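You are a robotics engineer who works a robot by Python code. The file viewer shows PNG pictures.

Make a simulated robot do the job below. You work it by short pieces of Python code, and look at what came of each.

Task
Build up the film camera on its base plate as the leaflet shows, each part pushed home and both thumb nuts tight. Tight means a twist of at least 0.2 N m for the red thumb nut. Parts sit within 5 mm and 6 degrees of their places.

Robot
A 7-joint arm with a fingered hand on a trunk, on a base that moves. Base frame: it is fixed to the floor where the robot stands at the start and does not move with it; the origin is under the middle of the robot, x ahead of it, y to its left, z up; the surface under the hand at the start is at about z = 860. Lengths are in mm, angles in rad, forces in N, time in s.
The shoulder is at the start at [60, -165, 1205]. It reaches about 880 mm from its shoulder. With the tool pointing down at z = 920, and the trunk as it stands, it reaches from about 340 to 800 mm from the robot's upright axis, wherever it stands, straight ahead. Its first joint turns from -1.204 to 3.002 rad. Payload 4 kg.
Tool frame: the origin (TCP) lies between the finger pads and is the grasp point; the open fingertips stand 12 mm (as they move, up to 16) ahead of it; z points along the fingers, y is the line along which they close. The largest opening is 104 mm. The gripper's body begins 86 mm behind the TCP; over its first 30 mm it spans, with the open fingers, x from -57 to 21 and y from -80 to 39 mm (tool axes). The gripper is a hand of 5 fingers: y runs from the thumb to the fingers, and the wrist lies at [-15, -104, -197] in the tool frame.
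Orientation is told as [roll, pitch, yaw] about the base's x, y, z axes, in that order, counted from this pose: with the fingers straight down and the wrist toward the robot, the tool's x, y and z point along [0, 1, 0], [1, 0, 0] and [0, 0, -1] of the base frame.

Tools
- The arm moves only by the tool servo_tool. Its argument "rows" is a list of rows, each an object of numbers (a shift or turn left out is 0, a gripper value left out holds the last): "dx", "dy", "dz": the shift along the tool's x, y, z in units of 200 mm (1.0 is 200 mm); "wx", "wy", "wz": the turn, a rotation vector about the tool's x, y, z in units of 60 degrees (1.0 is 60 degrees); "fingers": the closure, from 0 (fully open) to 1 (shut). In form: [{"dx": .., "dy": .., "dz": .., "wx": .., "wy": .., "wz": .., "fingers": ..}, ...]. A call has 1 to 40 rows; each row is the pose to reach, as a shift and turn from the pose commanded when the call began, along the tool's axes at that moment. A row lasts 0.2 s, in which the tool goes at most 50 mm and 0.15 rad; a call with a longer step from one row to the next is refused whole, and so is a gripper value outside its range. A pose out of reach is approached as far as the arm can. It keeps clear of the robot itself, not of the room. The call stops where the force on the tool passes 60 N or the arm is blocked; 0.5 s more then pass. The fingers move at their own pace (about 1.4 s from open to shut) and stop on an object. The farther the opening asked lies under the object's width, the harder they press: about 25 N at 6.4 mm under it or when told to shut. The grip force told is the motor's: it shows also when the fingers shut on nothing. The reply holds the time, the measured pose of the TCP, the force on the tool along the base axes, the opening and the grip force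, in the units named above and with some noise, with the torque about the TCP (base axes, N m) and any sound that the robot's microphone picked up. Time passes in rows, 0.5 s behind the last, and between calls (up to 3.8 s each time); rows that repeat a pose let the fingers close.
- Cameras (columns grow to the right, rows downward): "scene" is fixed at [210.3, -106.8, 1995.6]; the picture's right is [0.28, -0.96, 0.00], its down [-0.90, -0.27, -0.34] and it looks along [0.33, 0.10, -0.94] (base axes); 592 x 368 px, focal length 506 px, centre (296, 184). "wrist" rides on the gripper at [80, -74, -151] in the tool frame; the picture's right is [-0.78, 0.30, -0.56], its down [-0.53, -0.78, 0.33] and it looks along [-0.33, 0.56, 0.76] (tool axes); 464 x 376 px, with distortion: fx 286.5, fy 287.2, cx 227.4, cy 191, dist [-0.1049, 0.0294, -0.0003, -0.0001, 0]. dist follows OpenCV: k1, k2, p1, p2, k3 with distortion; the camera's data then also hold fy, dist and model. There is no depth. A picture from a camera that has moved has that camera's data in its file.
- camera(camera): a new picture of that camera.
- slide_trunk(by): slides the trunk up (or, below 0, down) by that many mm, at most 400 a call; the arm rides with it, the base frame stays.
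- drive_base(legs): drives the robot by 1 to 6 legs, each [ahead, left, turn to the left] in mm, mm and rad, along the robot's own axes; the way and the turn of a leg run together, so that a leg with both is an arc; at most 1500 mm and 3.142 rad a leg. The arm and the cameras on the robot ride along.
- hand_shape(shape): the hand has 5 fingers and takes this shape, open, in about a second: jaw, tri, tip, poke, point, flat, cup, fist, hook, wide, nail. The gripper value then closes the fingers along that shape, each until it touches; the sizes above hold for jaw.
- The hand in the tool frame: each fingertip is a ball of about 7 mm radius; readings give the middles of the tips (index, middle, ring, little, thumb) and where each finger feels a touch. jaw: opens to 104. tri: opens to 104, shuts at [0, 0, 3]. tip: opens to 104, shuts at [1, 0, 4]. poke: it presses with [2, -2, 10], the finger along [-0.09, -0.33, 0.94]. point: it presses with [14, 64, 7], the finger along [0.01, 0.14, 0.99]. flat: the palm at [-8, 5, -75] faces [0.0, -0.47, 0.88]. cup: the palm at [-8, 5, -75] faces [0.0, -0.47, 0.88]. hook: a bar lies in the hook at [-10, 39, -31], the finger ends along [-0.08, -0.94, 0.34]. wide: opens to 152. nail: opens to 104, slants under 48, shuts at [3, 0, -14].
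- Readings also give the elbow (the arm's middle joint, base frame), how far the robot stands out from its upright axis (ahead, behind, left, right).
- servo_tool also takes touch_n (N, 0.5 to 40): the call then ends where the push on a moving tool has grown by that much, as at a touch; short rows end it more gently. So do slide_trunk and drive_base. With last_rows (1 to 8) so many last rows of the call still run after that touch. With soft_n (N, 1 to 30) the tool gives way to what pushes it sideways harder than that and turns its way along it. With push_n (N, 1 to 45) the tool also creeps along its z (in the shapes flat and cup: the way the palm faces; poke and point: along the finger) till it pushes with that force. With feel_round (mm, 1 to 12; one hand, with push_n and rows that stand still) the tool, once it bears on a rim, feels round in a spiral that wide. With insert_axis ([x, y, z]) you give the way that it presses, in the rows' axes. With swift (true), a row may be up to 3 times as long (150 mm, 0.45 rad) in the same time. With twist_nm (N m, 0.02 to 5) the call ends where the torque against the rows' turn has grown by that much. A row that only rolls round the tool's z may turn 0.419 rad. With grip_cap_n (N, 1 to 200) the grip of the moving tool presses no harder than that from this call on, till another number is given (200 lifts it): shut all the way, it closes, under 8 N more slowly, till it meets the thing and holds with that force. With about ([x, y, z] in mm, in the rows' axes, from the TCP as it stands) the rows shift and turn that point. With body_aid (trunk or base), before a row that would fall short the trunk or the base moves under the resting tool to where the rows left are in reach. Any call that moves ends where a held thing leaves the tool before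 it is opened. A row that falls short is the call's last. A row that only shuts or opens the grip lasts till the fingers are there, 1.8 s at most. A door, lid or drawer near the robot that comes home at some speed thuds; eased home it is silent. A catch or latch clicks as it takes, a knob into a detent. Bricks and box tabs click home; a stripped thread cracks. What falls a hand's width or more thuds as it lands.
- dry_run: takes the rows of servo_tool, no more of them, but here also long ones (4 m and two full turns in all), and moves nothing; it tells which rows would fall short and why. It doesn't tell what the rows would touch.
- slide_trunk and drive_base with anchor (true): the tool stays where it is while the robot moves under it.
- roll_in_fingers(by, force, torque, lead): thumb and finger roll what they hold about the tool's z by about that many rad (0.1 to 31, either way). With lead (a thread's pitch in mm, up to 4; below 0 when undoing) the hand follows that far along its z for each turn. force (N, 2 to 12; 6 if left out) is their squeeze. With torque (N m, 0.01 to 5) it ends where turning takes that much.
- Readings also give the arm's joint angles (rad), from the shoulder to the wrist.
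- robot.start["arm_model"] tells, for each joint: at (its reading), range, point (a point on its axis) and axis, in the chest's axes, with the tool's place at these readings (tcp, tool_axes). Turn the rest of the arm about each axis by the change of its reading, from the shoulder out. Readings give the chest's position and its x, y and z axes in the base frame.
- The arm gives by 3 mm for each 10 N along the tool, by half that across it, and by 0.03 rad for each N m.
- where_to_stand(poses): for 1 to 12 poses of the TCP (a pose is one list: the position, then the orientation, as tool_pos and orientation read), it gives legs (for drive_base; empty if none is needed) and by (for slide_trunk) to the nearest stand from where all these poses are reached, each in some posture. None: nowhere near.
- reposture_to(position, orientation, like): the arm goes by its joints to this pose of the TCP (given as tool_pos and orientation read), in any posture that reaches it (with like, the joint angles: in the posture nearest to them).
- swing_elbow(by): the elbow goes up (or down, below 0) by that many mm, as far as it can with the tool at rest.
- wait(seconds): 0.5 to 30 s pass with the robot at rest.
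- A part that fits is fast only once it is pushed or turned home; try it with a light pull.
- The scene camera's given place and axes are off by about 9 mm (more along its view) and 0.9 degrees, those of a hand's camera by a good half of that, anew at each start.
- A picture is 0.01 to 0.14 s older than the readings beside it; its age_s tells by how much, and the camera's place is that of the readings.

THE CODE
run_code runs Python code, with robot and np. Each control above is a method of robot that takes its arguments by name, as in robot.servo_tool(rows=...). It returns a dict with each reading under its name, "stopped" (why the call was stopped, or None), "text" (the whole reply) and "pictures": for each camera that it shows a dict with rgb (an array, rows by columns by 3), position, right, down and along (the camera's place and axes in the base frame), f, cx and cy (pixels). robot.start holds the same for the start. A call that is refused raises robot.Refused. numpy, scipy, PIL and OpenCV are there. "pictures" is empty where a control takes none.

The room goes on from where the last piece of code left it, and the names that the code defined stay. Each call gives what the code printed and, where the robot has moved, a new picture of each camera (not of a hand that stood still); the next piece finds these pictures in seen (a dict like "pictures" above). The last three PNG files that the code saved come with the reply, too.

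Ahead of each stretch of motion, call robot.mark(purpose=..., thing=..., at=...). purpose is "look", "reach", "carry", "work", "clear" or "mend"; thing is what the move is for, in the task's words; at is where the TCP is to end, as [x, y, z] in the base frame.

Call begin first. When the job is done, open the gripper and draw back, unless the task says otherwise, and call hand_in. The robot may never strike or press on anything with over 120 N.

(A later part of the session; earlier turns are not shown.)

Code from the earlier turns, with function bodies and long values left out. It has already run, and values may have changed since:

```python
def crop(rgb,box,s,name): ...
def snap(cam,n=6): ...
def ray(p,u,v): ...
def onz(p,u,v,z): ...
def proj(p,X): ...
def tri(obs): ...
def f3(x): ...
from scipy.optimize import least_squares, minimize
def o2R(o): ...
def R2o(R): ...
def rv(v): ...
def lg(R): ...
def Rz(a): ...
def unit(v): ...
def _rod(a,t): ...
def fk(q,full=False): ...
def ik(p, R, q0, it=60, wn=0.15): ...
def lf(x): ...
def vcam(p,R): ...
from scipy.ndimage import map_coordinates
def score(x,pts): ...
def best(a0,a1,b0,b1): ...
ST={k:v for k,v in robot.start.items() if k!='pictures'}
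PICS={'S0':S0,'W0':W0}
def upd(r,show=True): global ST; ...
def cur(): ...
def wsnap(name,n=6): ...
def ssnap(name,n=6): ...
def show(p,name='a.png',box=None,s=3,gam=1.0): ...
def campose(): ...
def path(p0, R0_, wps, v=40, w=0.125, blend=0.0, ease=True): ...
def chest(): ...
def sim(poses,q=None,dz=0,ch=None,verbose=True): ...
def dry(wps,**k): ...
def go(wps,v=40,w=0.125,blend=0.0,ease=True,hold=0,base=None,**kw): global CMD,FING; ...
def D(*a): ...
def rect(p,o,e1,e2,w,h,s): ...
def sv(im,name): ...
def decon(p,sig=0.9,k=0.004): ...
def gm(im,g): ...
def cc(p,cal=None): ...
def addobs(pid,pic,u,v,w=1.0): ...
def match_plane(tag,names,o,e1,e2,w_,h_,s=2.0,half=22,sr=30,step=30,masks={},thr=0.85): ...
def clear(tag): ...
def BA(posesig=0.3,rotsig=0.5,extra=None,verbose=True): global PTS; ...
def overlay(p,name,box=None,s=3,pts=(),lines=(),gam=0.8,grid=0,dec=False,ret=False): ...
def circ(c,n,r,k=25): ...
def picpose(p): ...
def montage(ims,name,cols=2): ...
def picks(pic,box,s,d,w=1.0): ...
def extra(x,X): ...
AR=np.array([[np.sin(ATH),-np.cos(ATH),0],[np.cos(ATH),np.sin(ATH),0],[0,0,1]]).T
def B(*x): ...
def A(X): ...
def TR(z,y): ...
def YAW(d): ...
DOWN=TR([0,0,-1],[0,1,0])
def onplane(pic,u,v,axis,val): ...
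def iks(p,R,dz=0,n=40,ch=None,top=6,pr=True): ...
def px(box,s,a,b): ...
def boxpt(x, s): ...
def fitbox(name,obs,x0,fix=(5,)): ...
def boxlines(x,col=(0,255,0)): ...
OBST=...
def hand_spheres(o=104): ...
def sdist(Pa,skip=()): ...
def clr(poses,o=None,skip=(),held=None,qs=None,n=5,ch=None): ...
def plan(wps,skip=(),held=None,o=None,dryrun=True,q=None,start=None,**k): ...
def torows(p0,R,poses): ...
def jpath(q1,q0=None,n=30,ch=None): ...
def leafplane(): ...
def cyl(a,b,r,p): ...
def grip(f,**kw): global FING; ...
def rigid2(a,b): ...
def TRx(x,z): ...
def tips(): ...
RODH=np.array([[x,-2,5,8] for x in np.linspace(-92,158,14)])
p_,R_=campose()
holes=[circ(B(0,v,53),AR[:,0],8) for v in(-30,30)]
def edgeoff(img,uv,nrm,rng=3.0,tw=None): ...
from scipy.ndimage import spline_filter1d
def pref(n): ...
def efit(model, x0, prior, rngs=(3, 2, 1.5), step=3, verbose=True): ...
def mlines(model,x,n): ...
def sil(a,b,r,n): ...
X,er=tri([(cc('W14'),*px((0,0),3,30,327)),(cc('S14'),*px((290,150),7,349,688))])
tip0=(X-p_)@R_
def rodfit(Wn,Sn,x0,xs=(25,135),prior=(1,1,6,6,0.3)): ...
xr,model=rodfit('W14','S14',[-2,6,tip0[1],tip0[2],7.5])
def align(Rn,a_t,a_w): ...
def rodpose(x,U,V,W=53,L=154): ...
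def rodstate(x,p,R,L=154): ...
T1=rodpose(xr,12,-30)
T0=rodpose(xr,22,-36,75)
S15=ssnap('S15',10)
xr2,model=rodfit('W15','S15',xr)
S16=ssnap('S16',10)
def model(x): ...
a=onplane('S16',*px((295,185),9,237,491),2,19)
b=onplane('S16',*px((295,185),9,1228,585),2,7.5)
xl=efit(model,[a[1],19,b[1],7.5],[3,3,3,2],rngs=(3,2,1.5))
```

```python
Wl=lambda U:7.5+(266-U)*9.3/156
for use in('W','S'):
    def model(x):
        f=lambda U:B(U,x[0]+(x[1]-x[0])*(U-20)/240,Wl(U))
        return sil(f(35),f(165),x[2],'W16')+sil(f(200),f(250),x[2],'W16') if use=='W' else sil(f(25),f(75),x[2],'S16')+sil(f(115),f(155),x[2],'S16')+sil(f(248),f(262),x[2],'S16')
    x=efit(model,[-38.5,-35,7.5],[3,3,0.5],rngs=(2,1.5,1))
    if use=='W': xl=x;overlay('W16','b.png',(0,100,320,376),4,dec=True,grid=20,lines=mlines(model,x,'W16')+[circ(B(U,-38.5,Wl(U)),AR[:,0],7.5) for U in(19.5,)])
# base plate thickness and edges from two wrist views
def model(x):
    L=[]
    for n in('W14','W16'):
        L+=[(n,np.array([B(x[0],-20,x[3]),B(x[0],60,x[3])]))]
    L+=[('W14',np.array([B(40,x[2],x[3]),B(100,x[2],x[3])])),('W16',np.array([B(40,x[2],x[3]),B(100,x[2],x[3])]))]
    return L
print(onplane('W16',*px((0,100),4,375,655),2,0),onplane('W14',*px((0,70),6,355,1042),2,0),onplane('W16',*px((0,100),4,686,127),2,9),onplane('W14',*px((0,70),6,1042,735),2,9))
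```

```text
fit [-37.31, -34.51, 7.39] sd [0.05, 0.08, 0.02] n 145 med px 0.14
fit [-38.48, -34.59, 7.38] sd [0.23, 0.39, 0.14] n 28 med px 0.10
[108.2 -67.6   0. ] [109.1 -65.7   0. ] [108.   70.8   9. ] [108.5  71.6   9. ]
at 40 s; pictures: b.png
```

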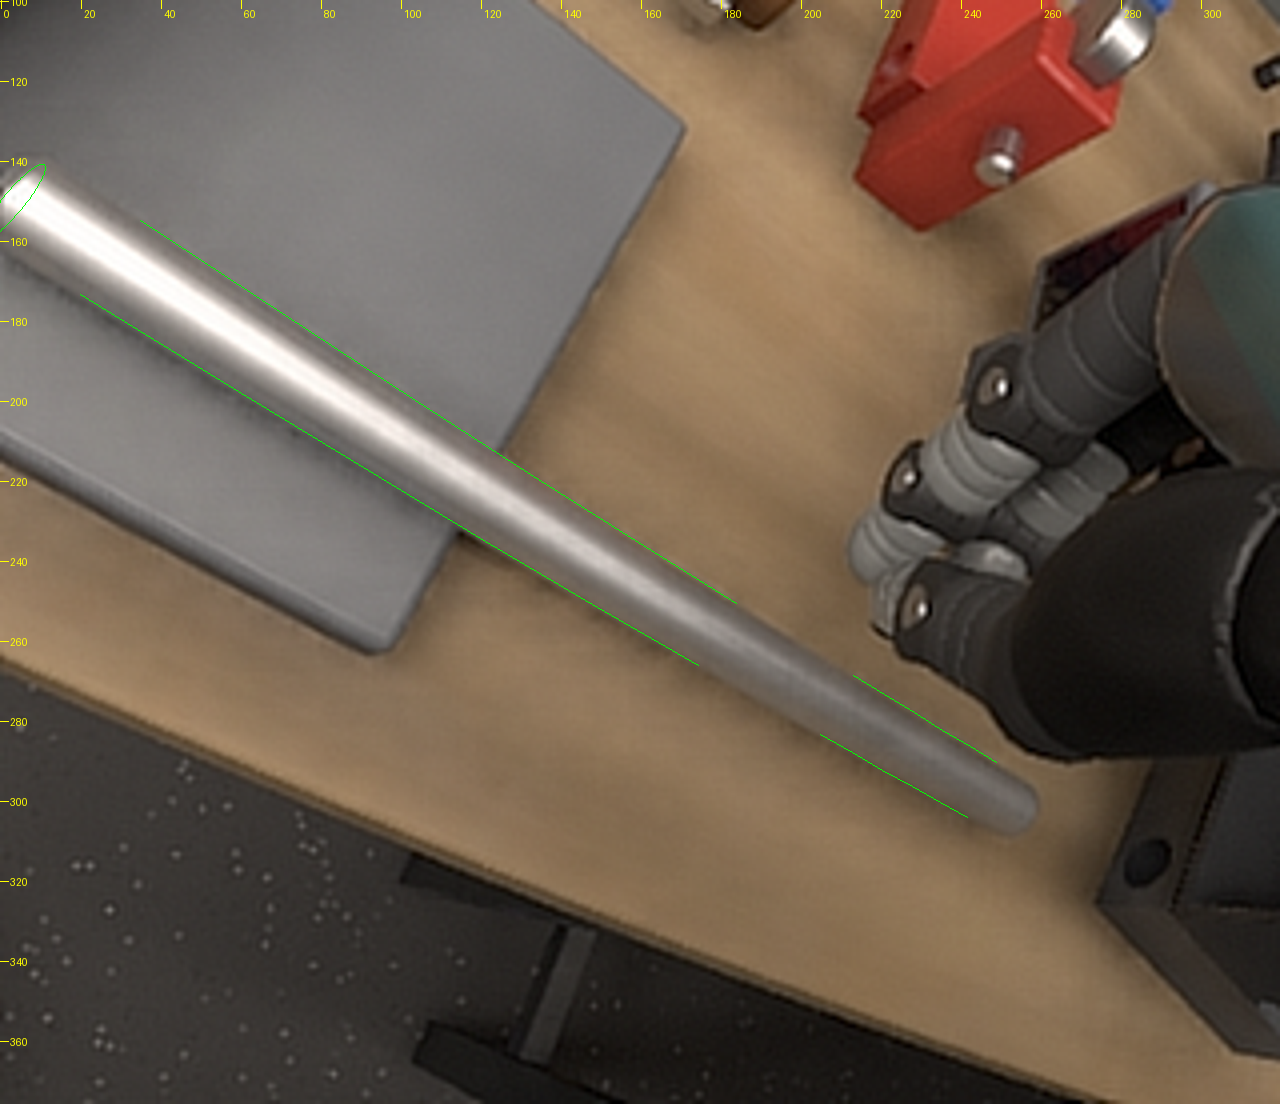

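```python
ra=np.array([18,-37.4,Wl(18)]);rb=np.array([268,-34.4,Wl(268)]);rdir=unit(ra-rb)
RG2=TRx(rdir,[0,0,-1]);G=B((ra+rb)/2+rdir*1.0)-RG2[:,2]*2.0
robot.mark(purpose='mend',thing='rod',at=G)
go([(G-RG2[:,2]*40,RG2,0.6)],v=30)
upd(robot.hand_shape(shape='tri'));FING=0.0;tips()
```

```text
t 41.9 pos [510.1, -189.0, 917.6] ori [ 3.2  0.3 11.9] F [-0.3, -0.5, 0.1] T [-0.02, 0.0, -0.01] open 36.4 grip 0.0 | stop: None 
  at [ 510.2 -190.1  918.9] [ 3.3  0.2 11.6] err [ 0.4 -2.4 -1. ] [-0.1  0.2 -0.2]
t 42.8 pos [510.0, -189.1, 917.7] ori [ 3.2  0.3 11.9] F [-0.1, -0.4, 0.2] T [0.01, 0.0, 0.04] open 96.5 grip 0.0 | stop: None 
  tips [[9.6, 55.6, 3.7], [-9.7, 58.2, 3.9], [-24.8, -7.1, -52.7], [-37.5, -9.3, -57.7], [0.6, -57.6, 2.0]] 
  touch None meanF None
at 43 s; pictures: scene, wrist
```

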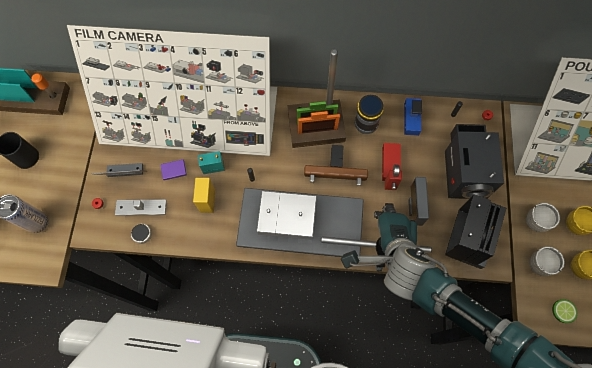

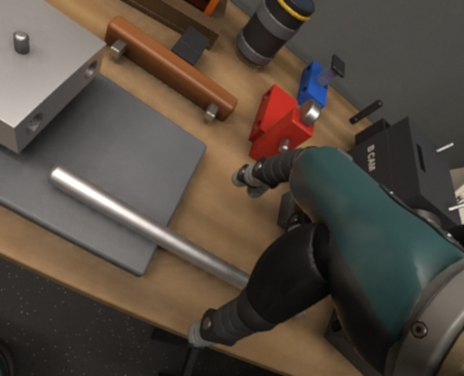

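```python
W17=wsnap('W17',12)
overlay('W17','a.png',(0,40,130,200),9,dec=True,grid=10,lines=holes+boxlines(np.array([-60,0,0,120,92,38,68.]))+cyl(B(ra),B(rb),7.5,'W17'))
go([(G-RG2[:,2]*12,RG2,0.6),(G,RG2,0.7,12)],v=20)
p_,R_=campose();print('rod in tool',(B((ra+rb)/2)-p_)@R_);tips()
```

```text
t 53.3 pos [509.2, -184.3, 879.5] ori [ 3.4 -0.3 12.4] F [0.3, 0.8, 1.0] T [0.0, 0.01, 0.0] open 32.4 grip 0.1 | stop: None 
  at [ 509.7 -184.5  880.5] [ 3.5 -0.3 12.1] err [0.4 0.8 0.6] [ 0.1 -0.2  0.2]
rod in tool [-1.8 -0.5  2.6]
  tips [[7.6, 21.7, 3.7], [-8.0, 21.6, 3.0], [-25.2, -6.8, -54.4], [-36.3, -7.6, -62.0], [0.9, -22.7, 3.2]] 
  touch None meanF None
at 53 s; pictures: scene, wrist, a.png
```

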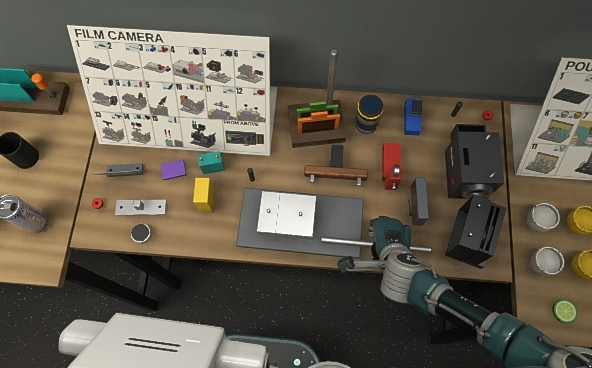

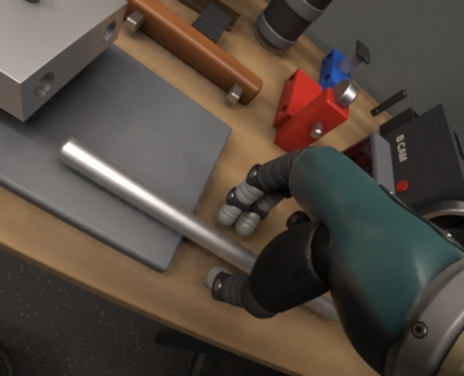

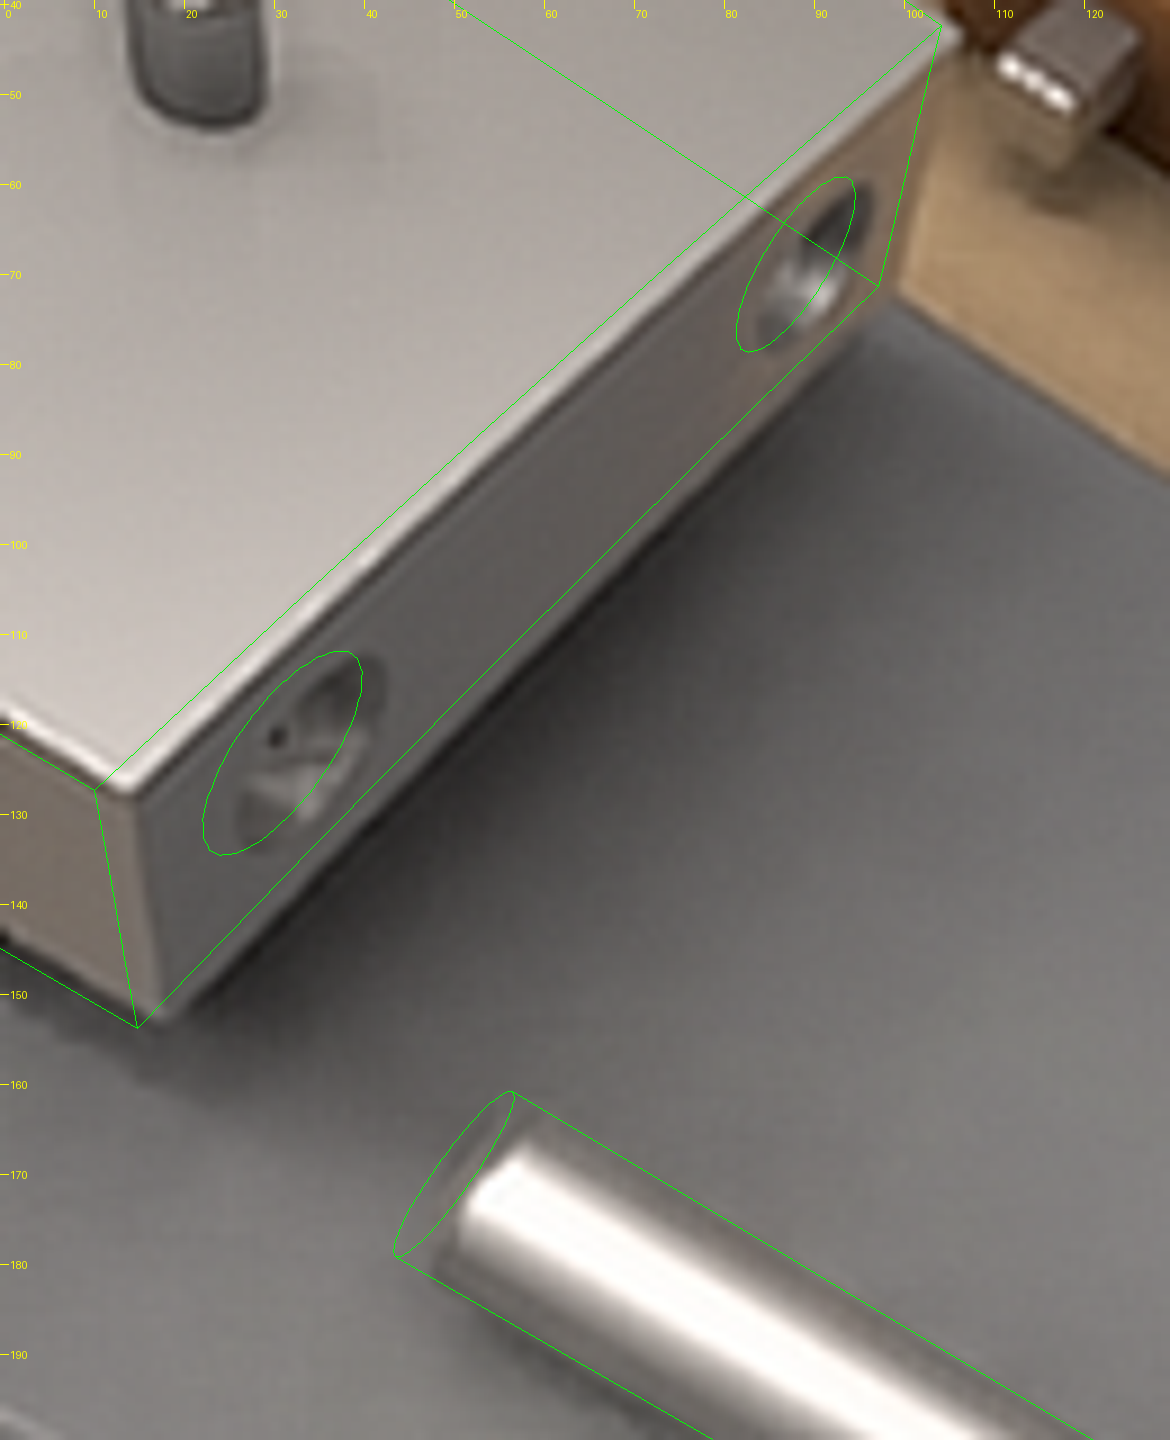

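```python
W18=wsnap('W18',6)
overlay('W18','a.png',(0,0,260,280),5,dec=True,grid=10,lines=holes+boxlines(np.array([-60,0,0,120,92,38,68.]))+cyl(B(ra),B(rb),7.5,'W18'))
r=upd(robot.servo_tool(rows=[dict(fingers=1.0)]*3,grip_cap_n=6));FING=1.0;tips()
```

```text
t 55.0 pos [509.3, -184.4, 879.4] ori [ 3.4 -0.3 12.4] F [-0.4, -0.3, 0.4] T [0.01, -0.01, -0.04] open 7.5 grip 6.2 | stop: None 
  tips [[9.0, 8.6, 5.2], [-7.3, 11.2, 3.6], [-25.1, -7.1, -59.8], [-35.8, -7.7, -66.4], [-0.1, -14.8, 3.1]] 
  touch [[9.1, 3.5, 3.6], [-8.3, 5.2, 2.0], None, None, [0.0, -8.7, 1.7]] meanF [0.11, 0.08, -0.18]
at 55 s; pictures: scene, wrist, a.png
```

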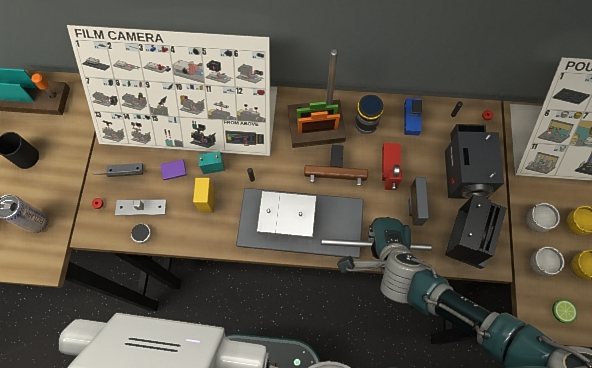

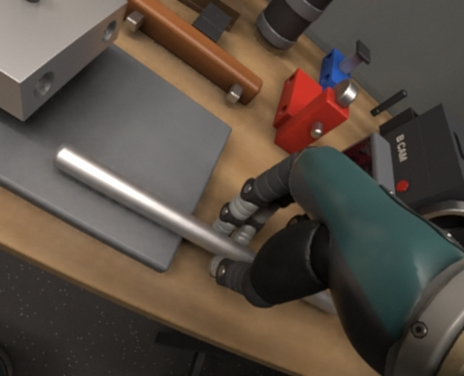

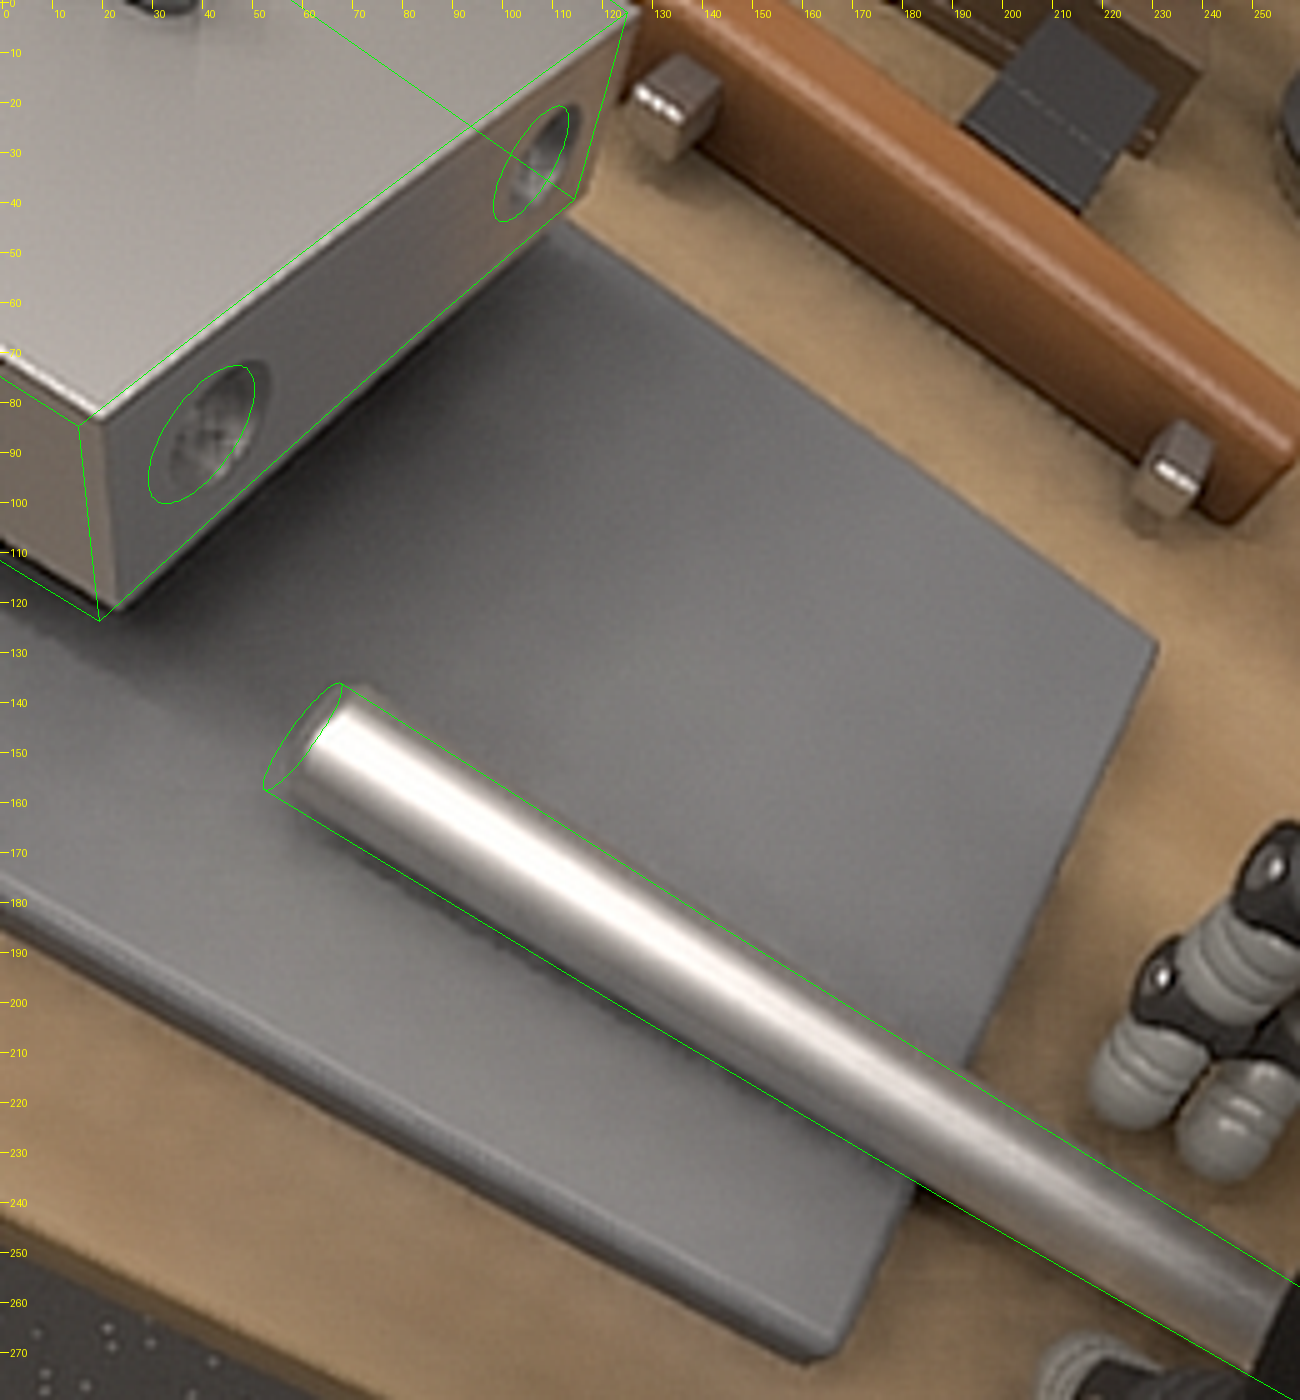

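```python
def keep(name,cam):
    p=dict(seen[cam]);p['fl']=p['rgb'].astype(float);p['st']=dict(ST);PICS[name]=p;return p
W19=keep('W19','wrist');S19=keep('S19','scene')
def brmodel(names):
    def model(x):
        f=lambda u,v,w:B(np.array([x[0],x[1],x[2]])+YAW(x[3])@np.array([u,v,w]))
        L=[]
        for n in names:
            if n[0]=='W':
                L+=[(n,np.array([f(0,-42,0),f(0,42,0)])),(n,np.array([f(-3,-46,0),f(-60,-46,0)])),(n,np.array([f(-3,46,0),f(-60,46,0)])),(n,np.array([f(0,-30,-x[4]),f(0,30,-x[4])]))]
                if n!='W14':L+=[(n,np.array([f(0,-46,-3),f(0,-46,-26)])),(n,np.array([f(-3,-46,-x[4]),f(-40,-46,-x[4])]))]
                L+=[(n,np.array([f(0,v+x[6]*np.cos(t),-x[5]+x[6]*np.sin(t)) for t in np.linspace(0,2*np.pi,17)])) for v in(-30,30)]
            else: L+=[(n,np.array([f(0,-44,0),f(0,44,0)])),(n,np.array([f(-3,-46,0),f(-117,-46,0)])),(n,np.array([f(-3,46,0),f(-117,46,0)])),(n,np.array([f(-120,-44,0),f(-120,44,0)]))]
        return L
    return model
for ns in(['W14'],['W17'],['W18'],['S0'],['W17','W18'],['W14','W17','W18','S0']):
    print(ns,end=' ');xb=efit(brmodel(ns),[1,1,68,0,30,15,8],[3,3,3,1,1,1,0.5],rngs=(3,1.5,1))
for n in('W14','W17','W18'): print(n,(np.array(PICS[n]['st']['tool_pos'])-picpose(n)[0])@AR,np.degrees(lg(o2R(PICS[n]['st']['orientation'])@picpose(n)[1].T))@AR)
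```

```text
['W14'] fit [-0.06, 2.28, 67.44, -0.1, 29.85, 14.29, 7.64] sd [0.19, 0.13, 0.31, 0.09, 0.19, 0.19, 0.1] n 114 med px 0.09
['W17'] fit [1.16, 1.26, 67.4, -0.04, 29.9, 14.84, 7.87] sd [0.08, 0.12, 0.16, 0.05, 0.14, 0.12, 0.07] n 129 med px 0.05
['W18'] fit [0.47, 2.12, 67.53, -0.07, 29.84, 14.63, 7.85] sd [0.14, 0.18, 0.27, 0.04, 0.11, 0.1, 0.07] n 120 med px 0.06
['S0'] fit [-0.7, 1.82, 63.78, -0.02, 30.0, 15.0, 8.0] sd [0.19, 0.6, 1.91, 0.19, 1.0, 1.0, 0.5] n 58 med px 0.13
['W17', 'W18'] fit [1.48, 0.38, 68.73, 0.35, 29.2, 14.33, 7.92] sd [0.09, 0.13, 0.18, 0.05, 0.12, 0.13, 0.07] n 250 med px 0.37
['W14', 'W17', 'W18', 'S0'] fit [0.52, 2.0, 67.51, -0.08, 29.83, 14.46, 7.81] sd [0.08, 0.1, 0.16, 0.04, 0.1, 0.1, 0.06] n 406 med px 0.40
W14 [-0.7 -0.5 -1.4] [0.  0.  0.2]
W17 [-1.1  0.  -1.3] [-0.1 -0.1  0.3]
W18 [-0.3 -0.5 -1. ] [ 0.  -0.1  0.4]
at 55 s; pictures: none, as the robot has not moved
```

```python
AO=B(0.5,1.9,-0.2);LFO=A(PTS['lfBR'])
for k in OBST:
    if k not in('plate','bridge'): OBST[k][:2]-=[0,0.5]
holes=[circ(B(0,v,53),AR[:,0],7.9) for v in(-30,30)]
def rodfitW(Wn,x0,prior,xs=(25,112)):
    p,R=picpose(Wn)
    def model(x):
        f=lambda t:p+R@np.array([t,x[0]+(x[2]-x[0])*t/150,x[1]+(x[3]-x[1])*t/150])
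        return sil(f(xs[0]),f(xs[1]),7.4,Wn)
    x=efit(model,x0,prior,rngs=(4,2,1));return x,model
xr,model=rodfitW('W19',[-2,1.3,-5,1.0],[2,0.05,5,0.05])
overlay('W19','b.png',(0,40,260,300),4,grid=20,lines=mlines(model,xr,'W19')+holes)
T1=rodpose(xr,7,-30,53,L=122)
robot.mark(purpose='carry',thing='rod',at=rodpose(xr,-80,-30,53,L=122)[0])
p_,R_=campose()
r=go([(p_+[0,0,25],R_),T1+(1.0,15)],v=20,w=0.1);tips();rodstate(xr,*campose(),L=122)
```

```text
fit [0.01, 1.29, -5.7, 0.99] sd [0.1, 0.05, 0.11, 0.05] n 92 med px 0.19
t 56.3 pos [514.1, -172.0, 918.0] ori [ 0.  -0.2  8.9] F [0.0, 0.3, -0.6] T [-0.02, 0.03, 0.01] open 7.5 grip 5.8 | stop: None 
  at [ 513.9 -171.1  917.2] [ 0.1 -0.2  8.8] err [-0.7  0.5  0.2] [ 0.2 -0.2 -0.2]
  tips [[8.9, 9.1, 4.3], [-8.1, 9.6, 3.9], [-24.4, -5.1, -64.8], [-37.4, -6.7, -69.9], [-0.1, -14.8, 3.1]] 
  touch [[8.6, 4.1, 3.2], [-8.8, 4.6, 2.0], None, None, [-0.1, -9.3, 2.0]] meanF None
tip [  6.4 -30.2  53.5] grip [128.5 -30.6  53.2] dir deg [0.2 0.2]
at 56 s; pictures: scene, wrist, b.png
```

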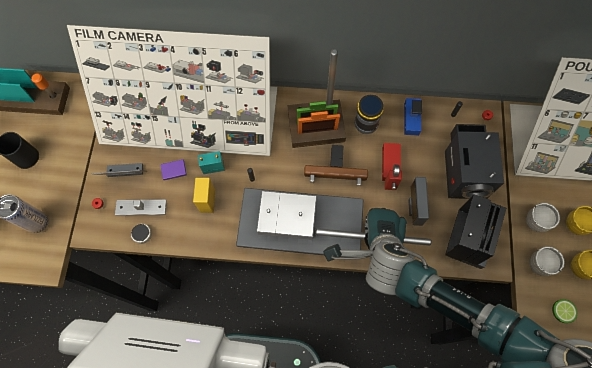

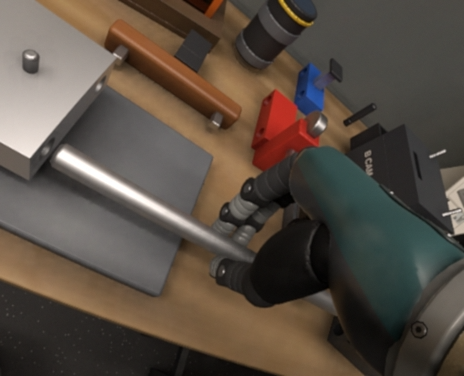

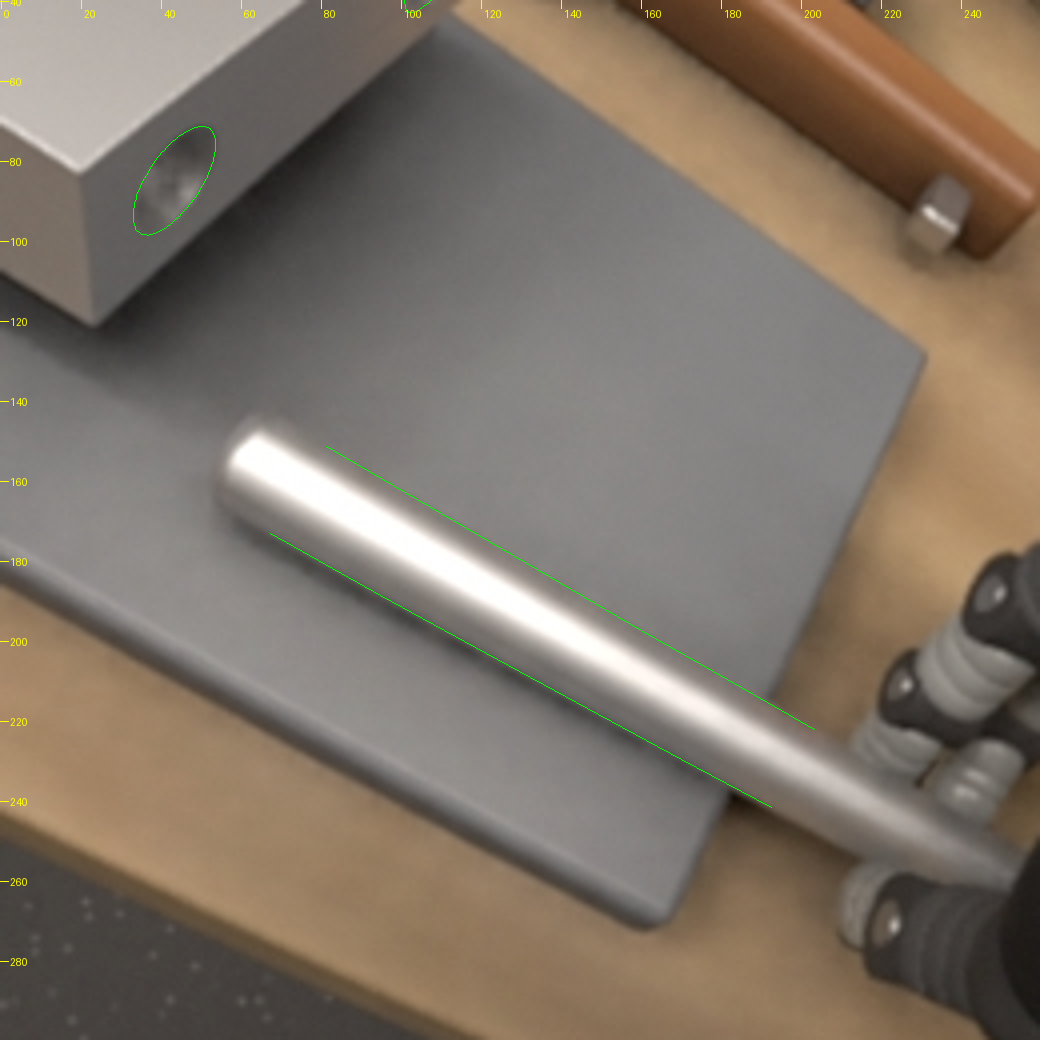

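```python
W20=keep('W20','wrist');S20=keep('S20','scene')
xb=efit(brmodel(['W20']),[0,0,67.7,0,29.9,14.7,7.85],[2,2,2,0.2,0.2,0.2,0.1],rngs=(3,1.5,1))
for pr in([1,0.05,5,0.05],[1,1,5,4]):
    xr2,model=rodfitW('W20',xr,pr);rodstate(xr2,*picpose('W20'),L=122)
overlay('W20','b.png',(0,60,160,220),8,grid=10,lines=mlines(model,xr2,'W20')+holes)
overlay('S20','a.png',(295,205,445,265),9,grid=10,lines=[np.array([B(0,-30+d,53),B(260,-30+d,53)]) for d in(-7.5,7.5)])
```

```text
fit [-0.01, -0.85, 67.24, 0.01, 30.08, 14.73, 7.73] sd [0.04, 0.09, 0.12, 0.04, 0.16, 0.14, 0.09] n 150 med px 0.10
fit [-0.35, 1.28, -6.71, 0.98] sd [0.1, 0.05, 0.13, 0.05] n 94 med px 0.25
tip [  6.4 -31.1  53.5] grip [128.5 -31.   53.2] dir deg [-0.   0.2]
fit [-0.46, 0.97, -9.86, -5.95] sd [0.39, 0.85, 0.56, 1.22] n 95 med px 0.15
tip [  6.3 -33.7  59.2] grip [128.5 -31.1  53.5] dir deg [-1.2  2.7]
at 56 s; pictures: b.png, a.png
```

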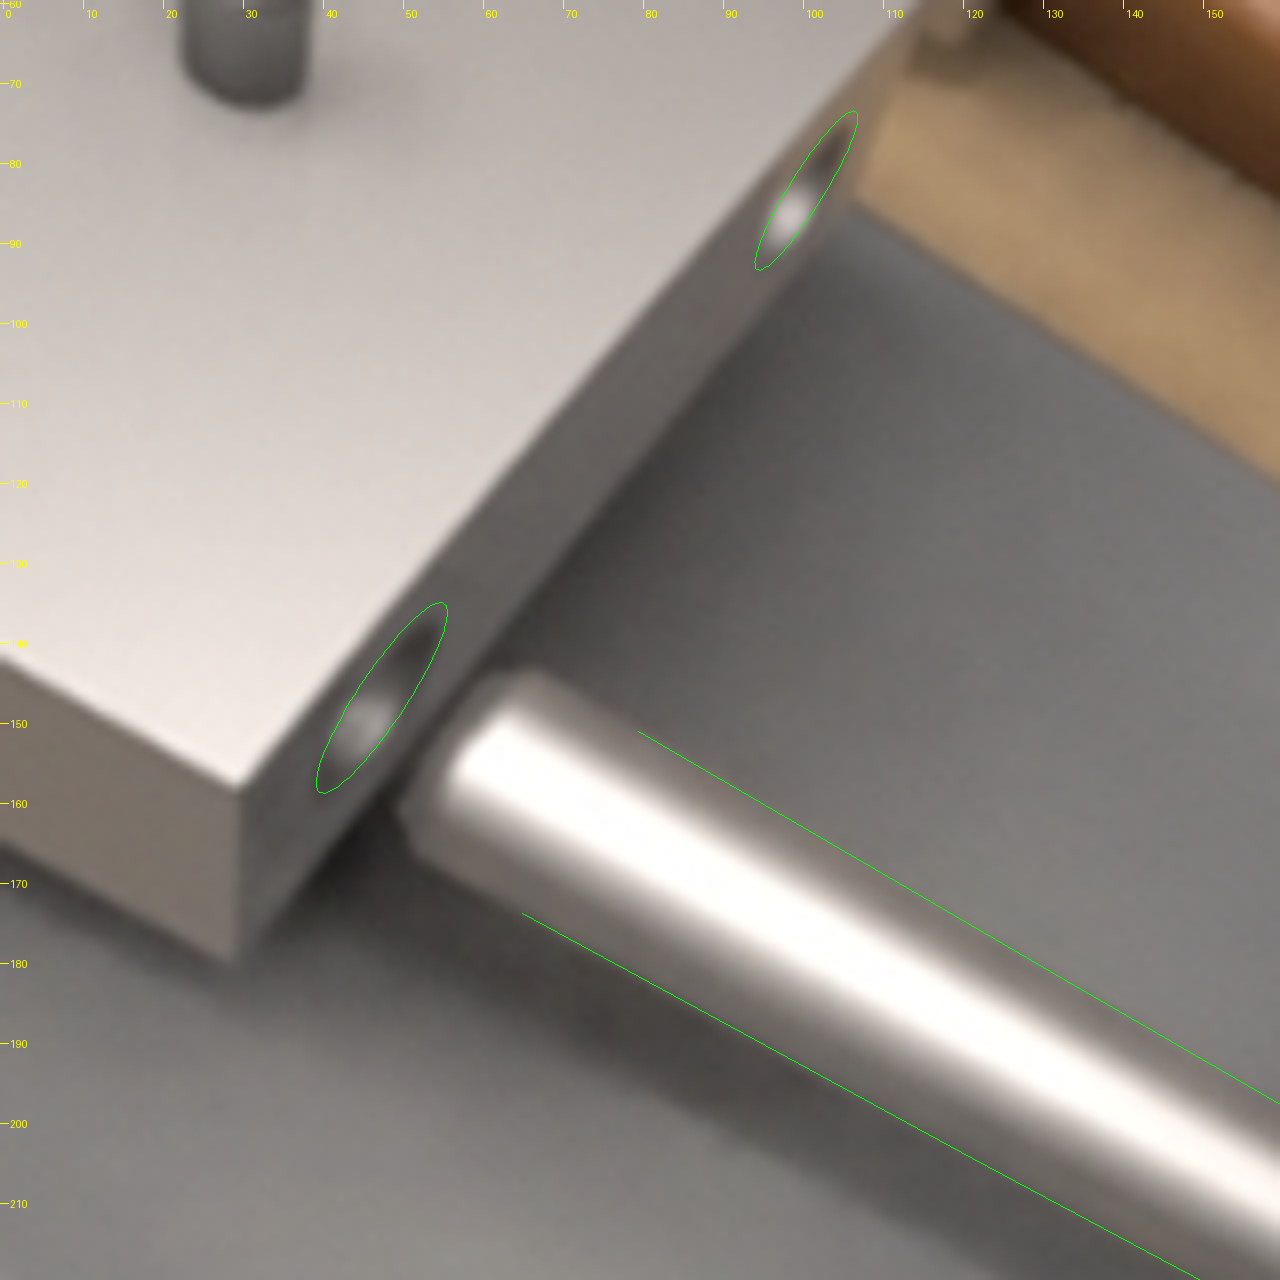

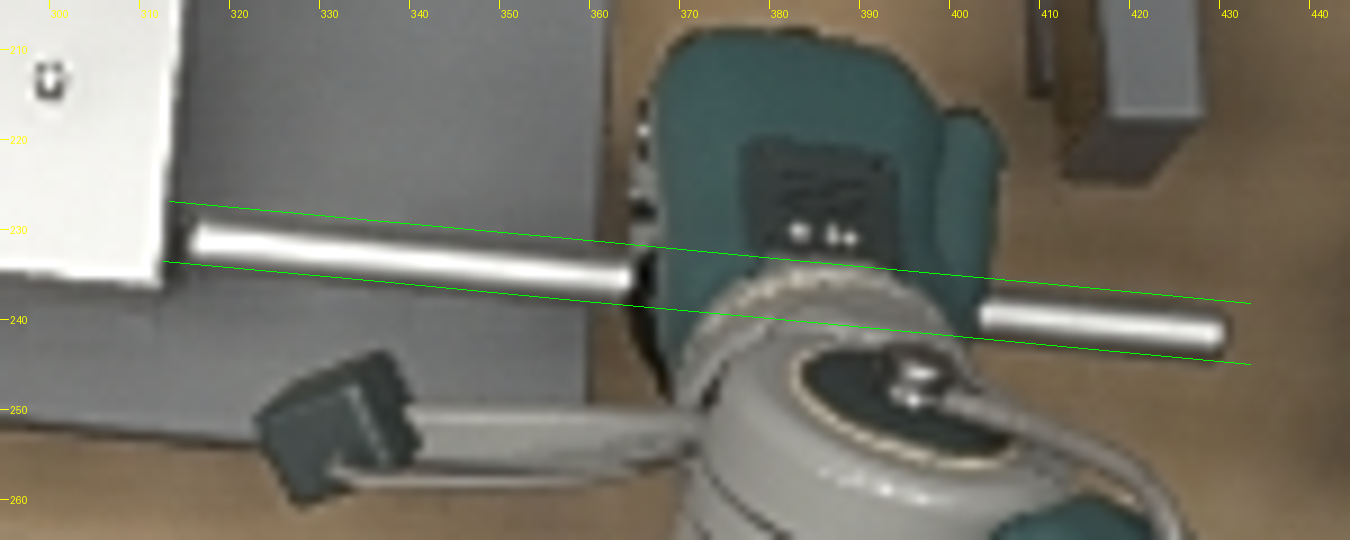

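```python
p18,R18=picpose('W18');AOo=AO-AR@np.array([0.5,1.9,-0.2])
a_=(AOo+AR@ra-p18)@R18;b_=(AOo+AR@rb-p18)@R18;print('known',a_,b_)
for n,x0 in(('W18',[-0.5,2.6,0,2.6]),('W19',xr),('W20',xr)):
    x_,m_=rodfitW(n,x0,[1,1,5,8],xs=(25,115))
montage([overlay(n,None,(40,130,100,190),12,ret=True,grid=10,dec=True,gam=0.6) for n in('W18','W19','W20')],'a.png',3)
```

```text
known [123.5  -0.    2.8] [-127.    -1.1    2.4]
fit [0.27, 2.44, -2.28, -5.24] sd [0.41, 0.84, 0.61, 1.31] n 89 med px 0.06
fit [-0.26, 0.68, -7.81, -3.62] sd [0.43, 0.94, 0.57, 1.24] n 97 med px 0.10
fit [-0.41, 1.11, -10.05, -6.42] sd [0.38, 0.81, 0.51, 1.1] n 99 med px 0.14
at 56 s; pictures: none, as the robot has not moved
```

```python
def shift(dA,v=5,f=None,hold=0,**kw):
    global FING
    p,R=campose();d=R.T@(AR@np.array(dA,float));n=max(1,int(np.ceil(np.linalg.norm(d)/v)));f=FING if f is None else f
    rows=[dict(dx=float(d[0]*k/n/200),dy=float(d[1]*k/n/200),dz=float(d[2]*k/n/200),fingers=f) for k in list(range(1,n+1))+[n]*hold]
    r=upd(robot.servo_tool(rows=rows,**kw));FING=f;p2,R2=campose()
    print('  moved',(p2-p)@AR,'nowA',A(p2),'FA',np.array(ST.get('mean force') or ST['force'])@AR,'TA',np.round(np.array(ST['ft_torque'])@AR,2).tolist());return r
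robot.mark(purpose='work',thing='rod',at=rodpose(xr,-80,-30,53,L=122)[0])
r=shift([-26,0.2,-0.6],v=4,touch_n=3);tips()
```

```text
t 57.6 pos [513.7, -163.4, 915.8] ori [ 0.  -0.2  8.9] F [0.0, 0.2, -0.4] T [0.01, -0.01, -0.01] open 7.9 grip 6.3 | stop: stopped in row 4: the force on the tool changed by as much as was asked; the commanded pose now lies on the row's line, as far along as the tool got {'stopped in row 4': "the force on the tool changed by as much as was asked; the commanded pose now lies on the row's line, as far along as the tool got"}
  moved [-7.6  0.5 -1.6] nowA [120.9 -30.1  52.8] FA [-0.2  0.  -0.4] TA [0.01, 0.01, -0.01]
  tips [[7.9, 5.1, 2.6], [-9.3, 7.1, 2.6], [-24.4, -5.0, -66.8], [-37.4, -6.7, -69.9], [1.9, -7.9, 1.1]] 
  touch [None, [-11.3, 5.3, -3.0], None, None, [2.8, -3.1, -4.6]] meanF None
at 58 s; pictures: scene, wrist
```

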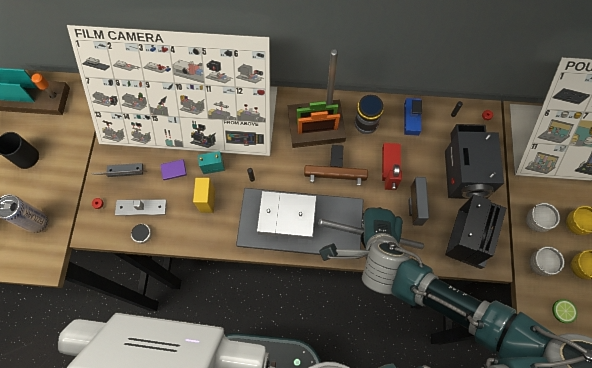

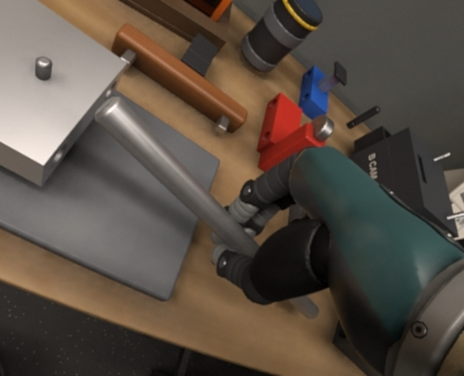

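```python
W21=keep('W21','wrist');S21=keep('S21','scene')
overlay('W21','b.png',(0,40,360,376),4,grid=20,lines=holes,dec=True)
overlay('S21','a.png',(295,195,445,275),9,grid=10)
```

```text
at 58 s; pictures: b.png, a.png
```

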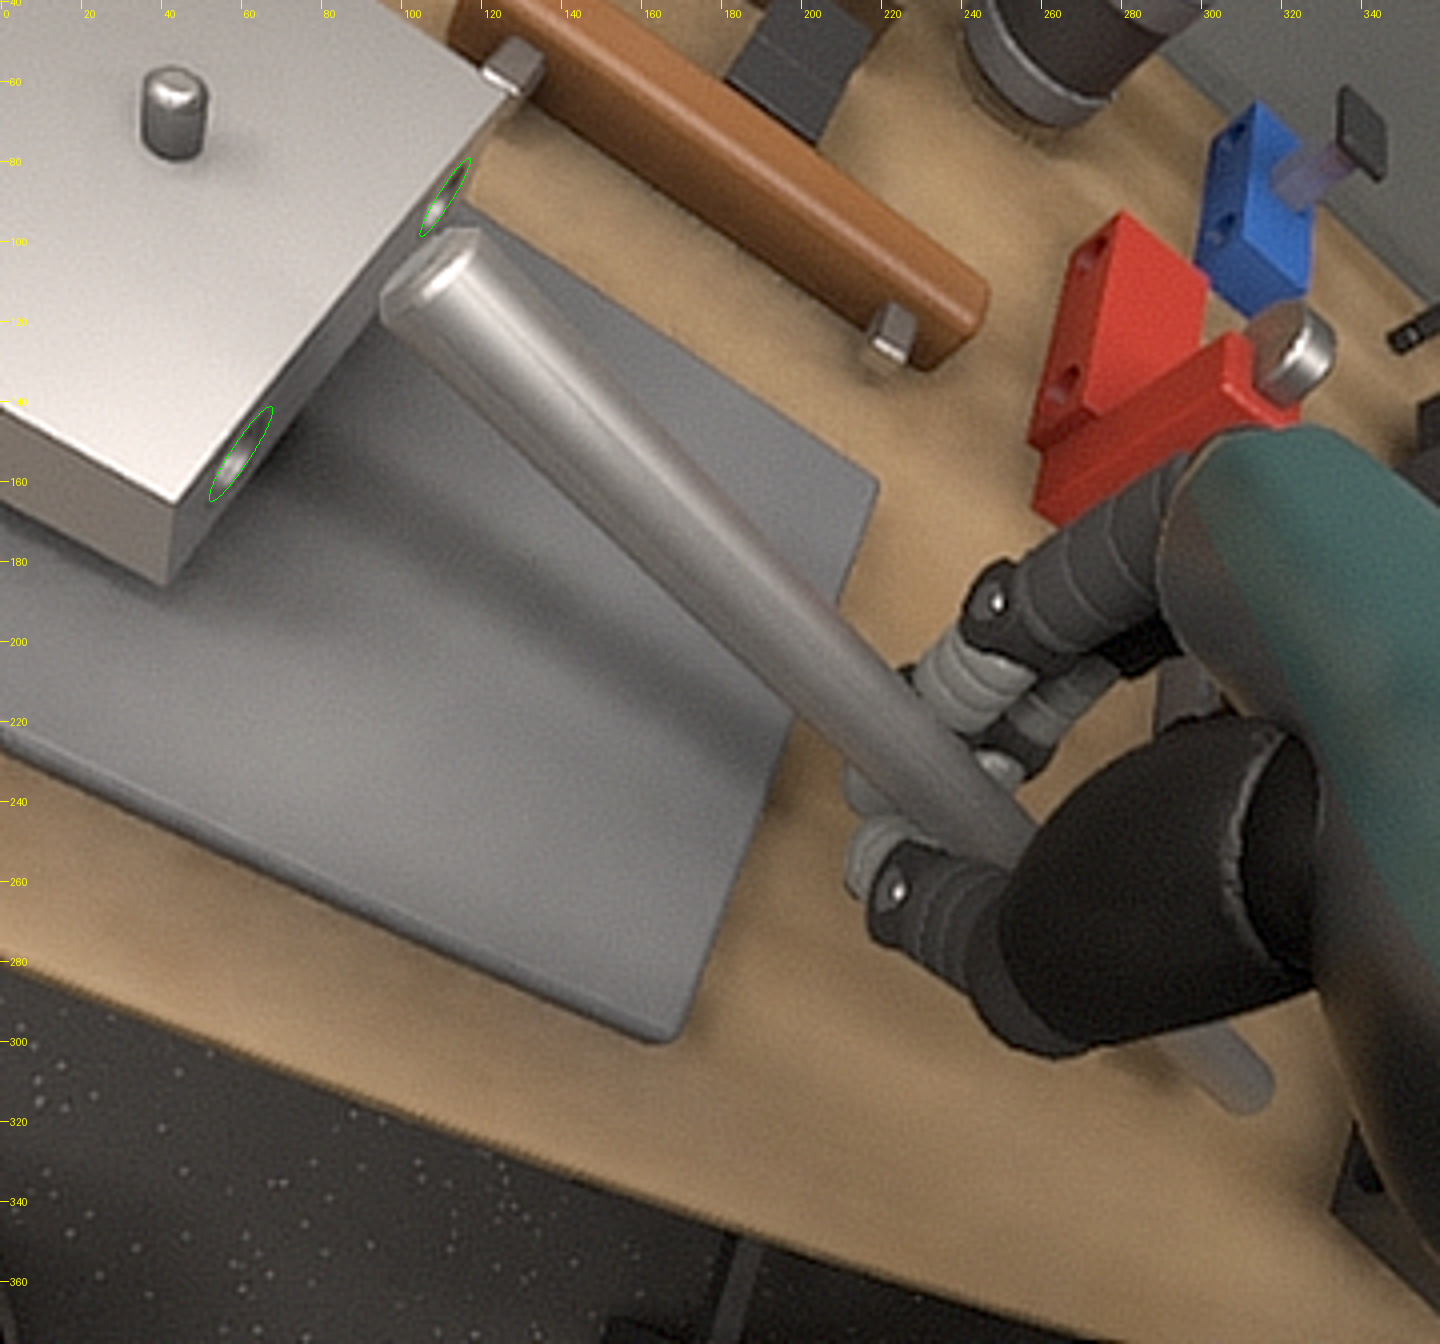

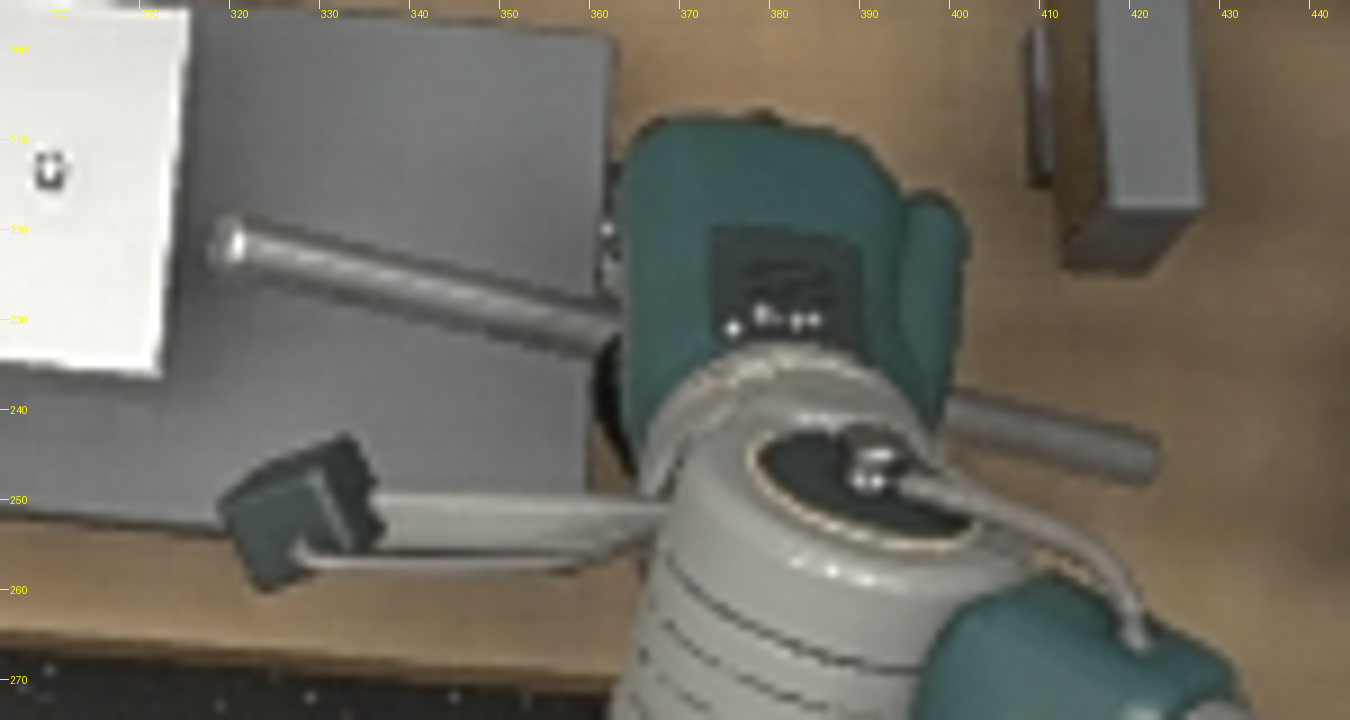

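```python
tail=onplane('S21',*px((295,195),9,1150,457),2,7);print('tail',tail,'tip',A(tri([(cc('W21'),*px((0,40),4,420,268)),(cc('S21'),*px((295,195),9,222,243))])[0]))
robot.mark(purpose='mend',thing='rod',at=B(143,-32,12))
p_,R_=campose()
go([(B(136,-31,45),R_),(B(143,-32,19),R_)],v=9);tips()
r=shift([0,0,-14],v=1.5,touch_n=2.5);tips();print(A(ST['tool_pos']))
```

```text
tail [246.3 -28.8   7. ] tip [ 11.6 -23.4 103.7]
t 59.5 pos [516.1, -185.7, 882.9] ori [ 0.  -0.2  8.9] F [0.4, -0.6, -0.8] T [-0.02, -0.03, -0.04] open 0.0 grip 3.1 | stop: None 
  at [ 515.5 -185.8  883.4] [ 0.1 -0.3  8.7] err [ 0.2 -0.3  1.6] [ 0.  -0.  -0.2]
  tips [[9.3, 2.8, 3.8], [-9.3, 4.0, 2.9], [-25.2, -6.3, -63.1], [-37.1, -6.6, -66.9], [0.2, -7.5, 1.7]] 
  touch [[9.2, 4.8, -16.5], None, None, None, None] meanF None
t 61.9 pos [514.9, -186.9, 872.9] ori [ 0.  -0.2  8.9] F [-0.1, 0.7, 0.3] T [0.0, -0.01, 0.0] open 0.0 grip 3.4 | stop: stopped in row 10: the force on the tool changed by as much as was asked; the commanded pose now lies on the row's line, as far along as the tool got {'stopped in row 10': "the force on the tool changed by as much as was asked; the commanded pose now lies on the row's line, as far along as the tool got"}
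  moved [  1.2  -1.3 -10.2] nowA [144.5 -33.2  10.4] FA [-0.7  0.   0.3] TA [0.01, -0.0, 0.0]
  tips [[9.3, 2.8, 3.8], [-9.3, 4.0, 2.9], [-25.0, -5.7, -61.1], [-36.1, -6.6, -67.4], [-0.3, -7.0, 2.7]] 
  touch [[8.9, 5.7, -16.3], None, None, None, [2.6, -7.0, 2.3]] meanF None
[144.2 -32.7  10.1]
at 62 s; pictures: scene, wrist
```

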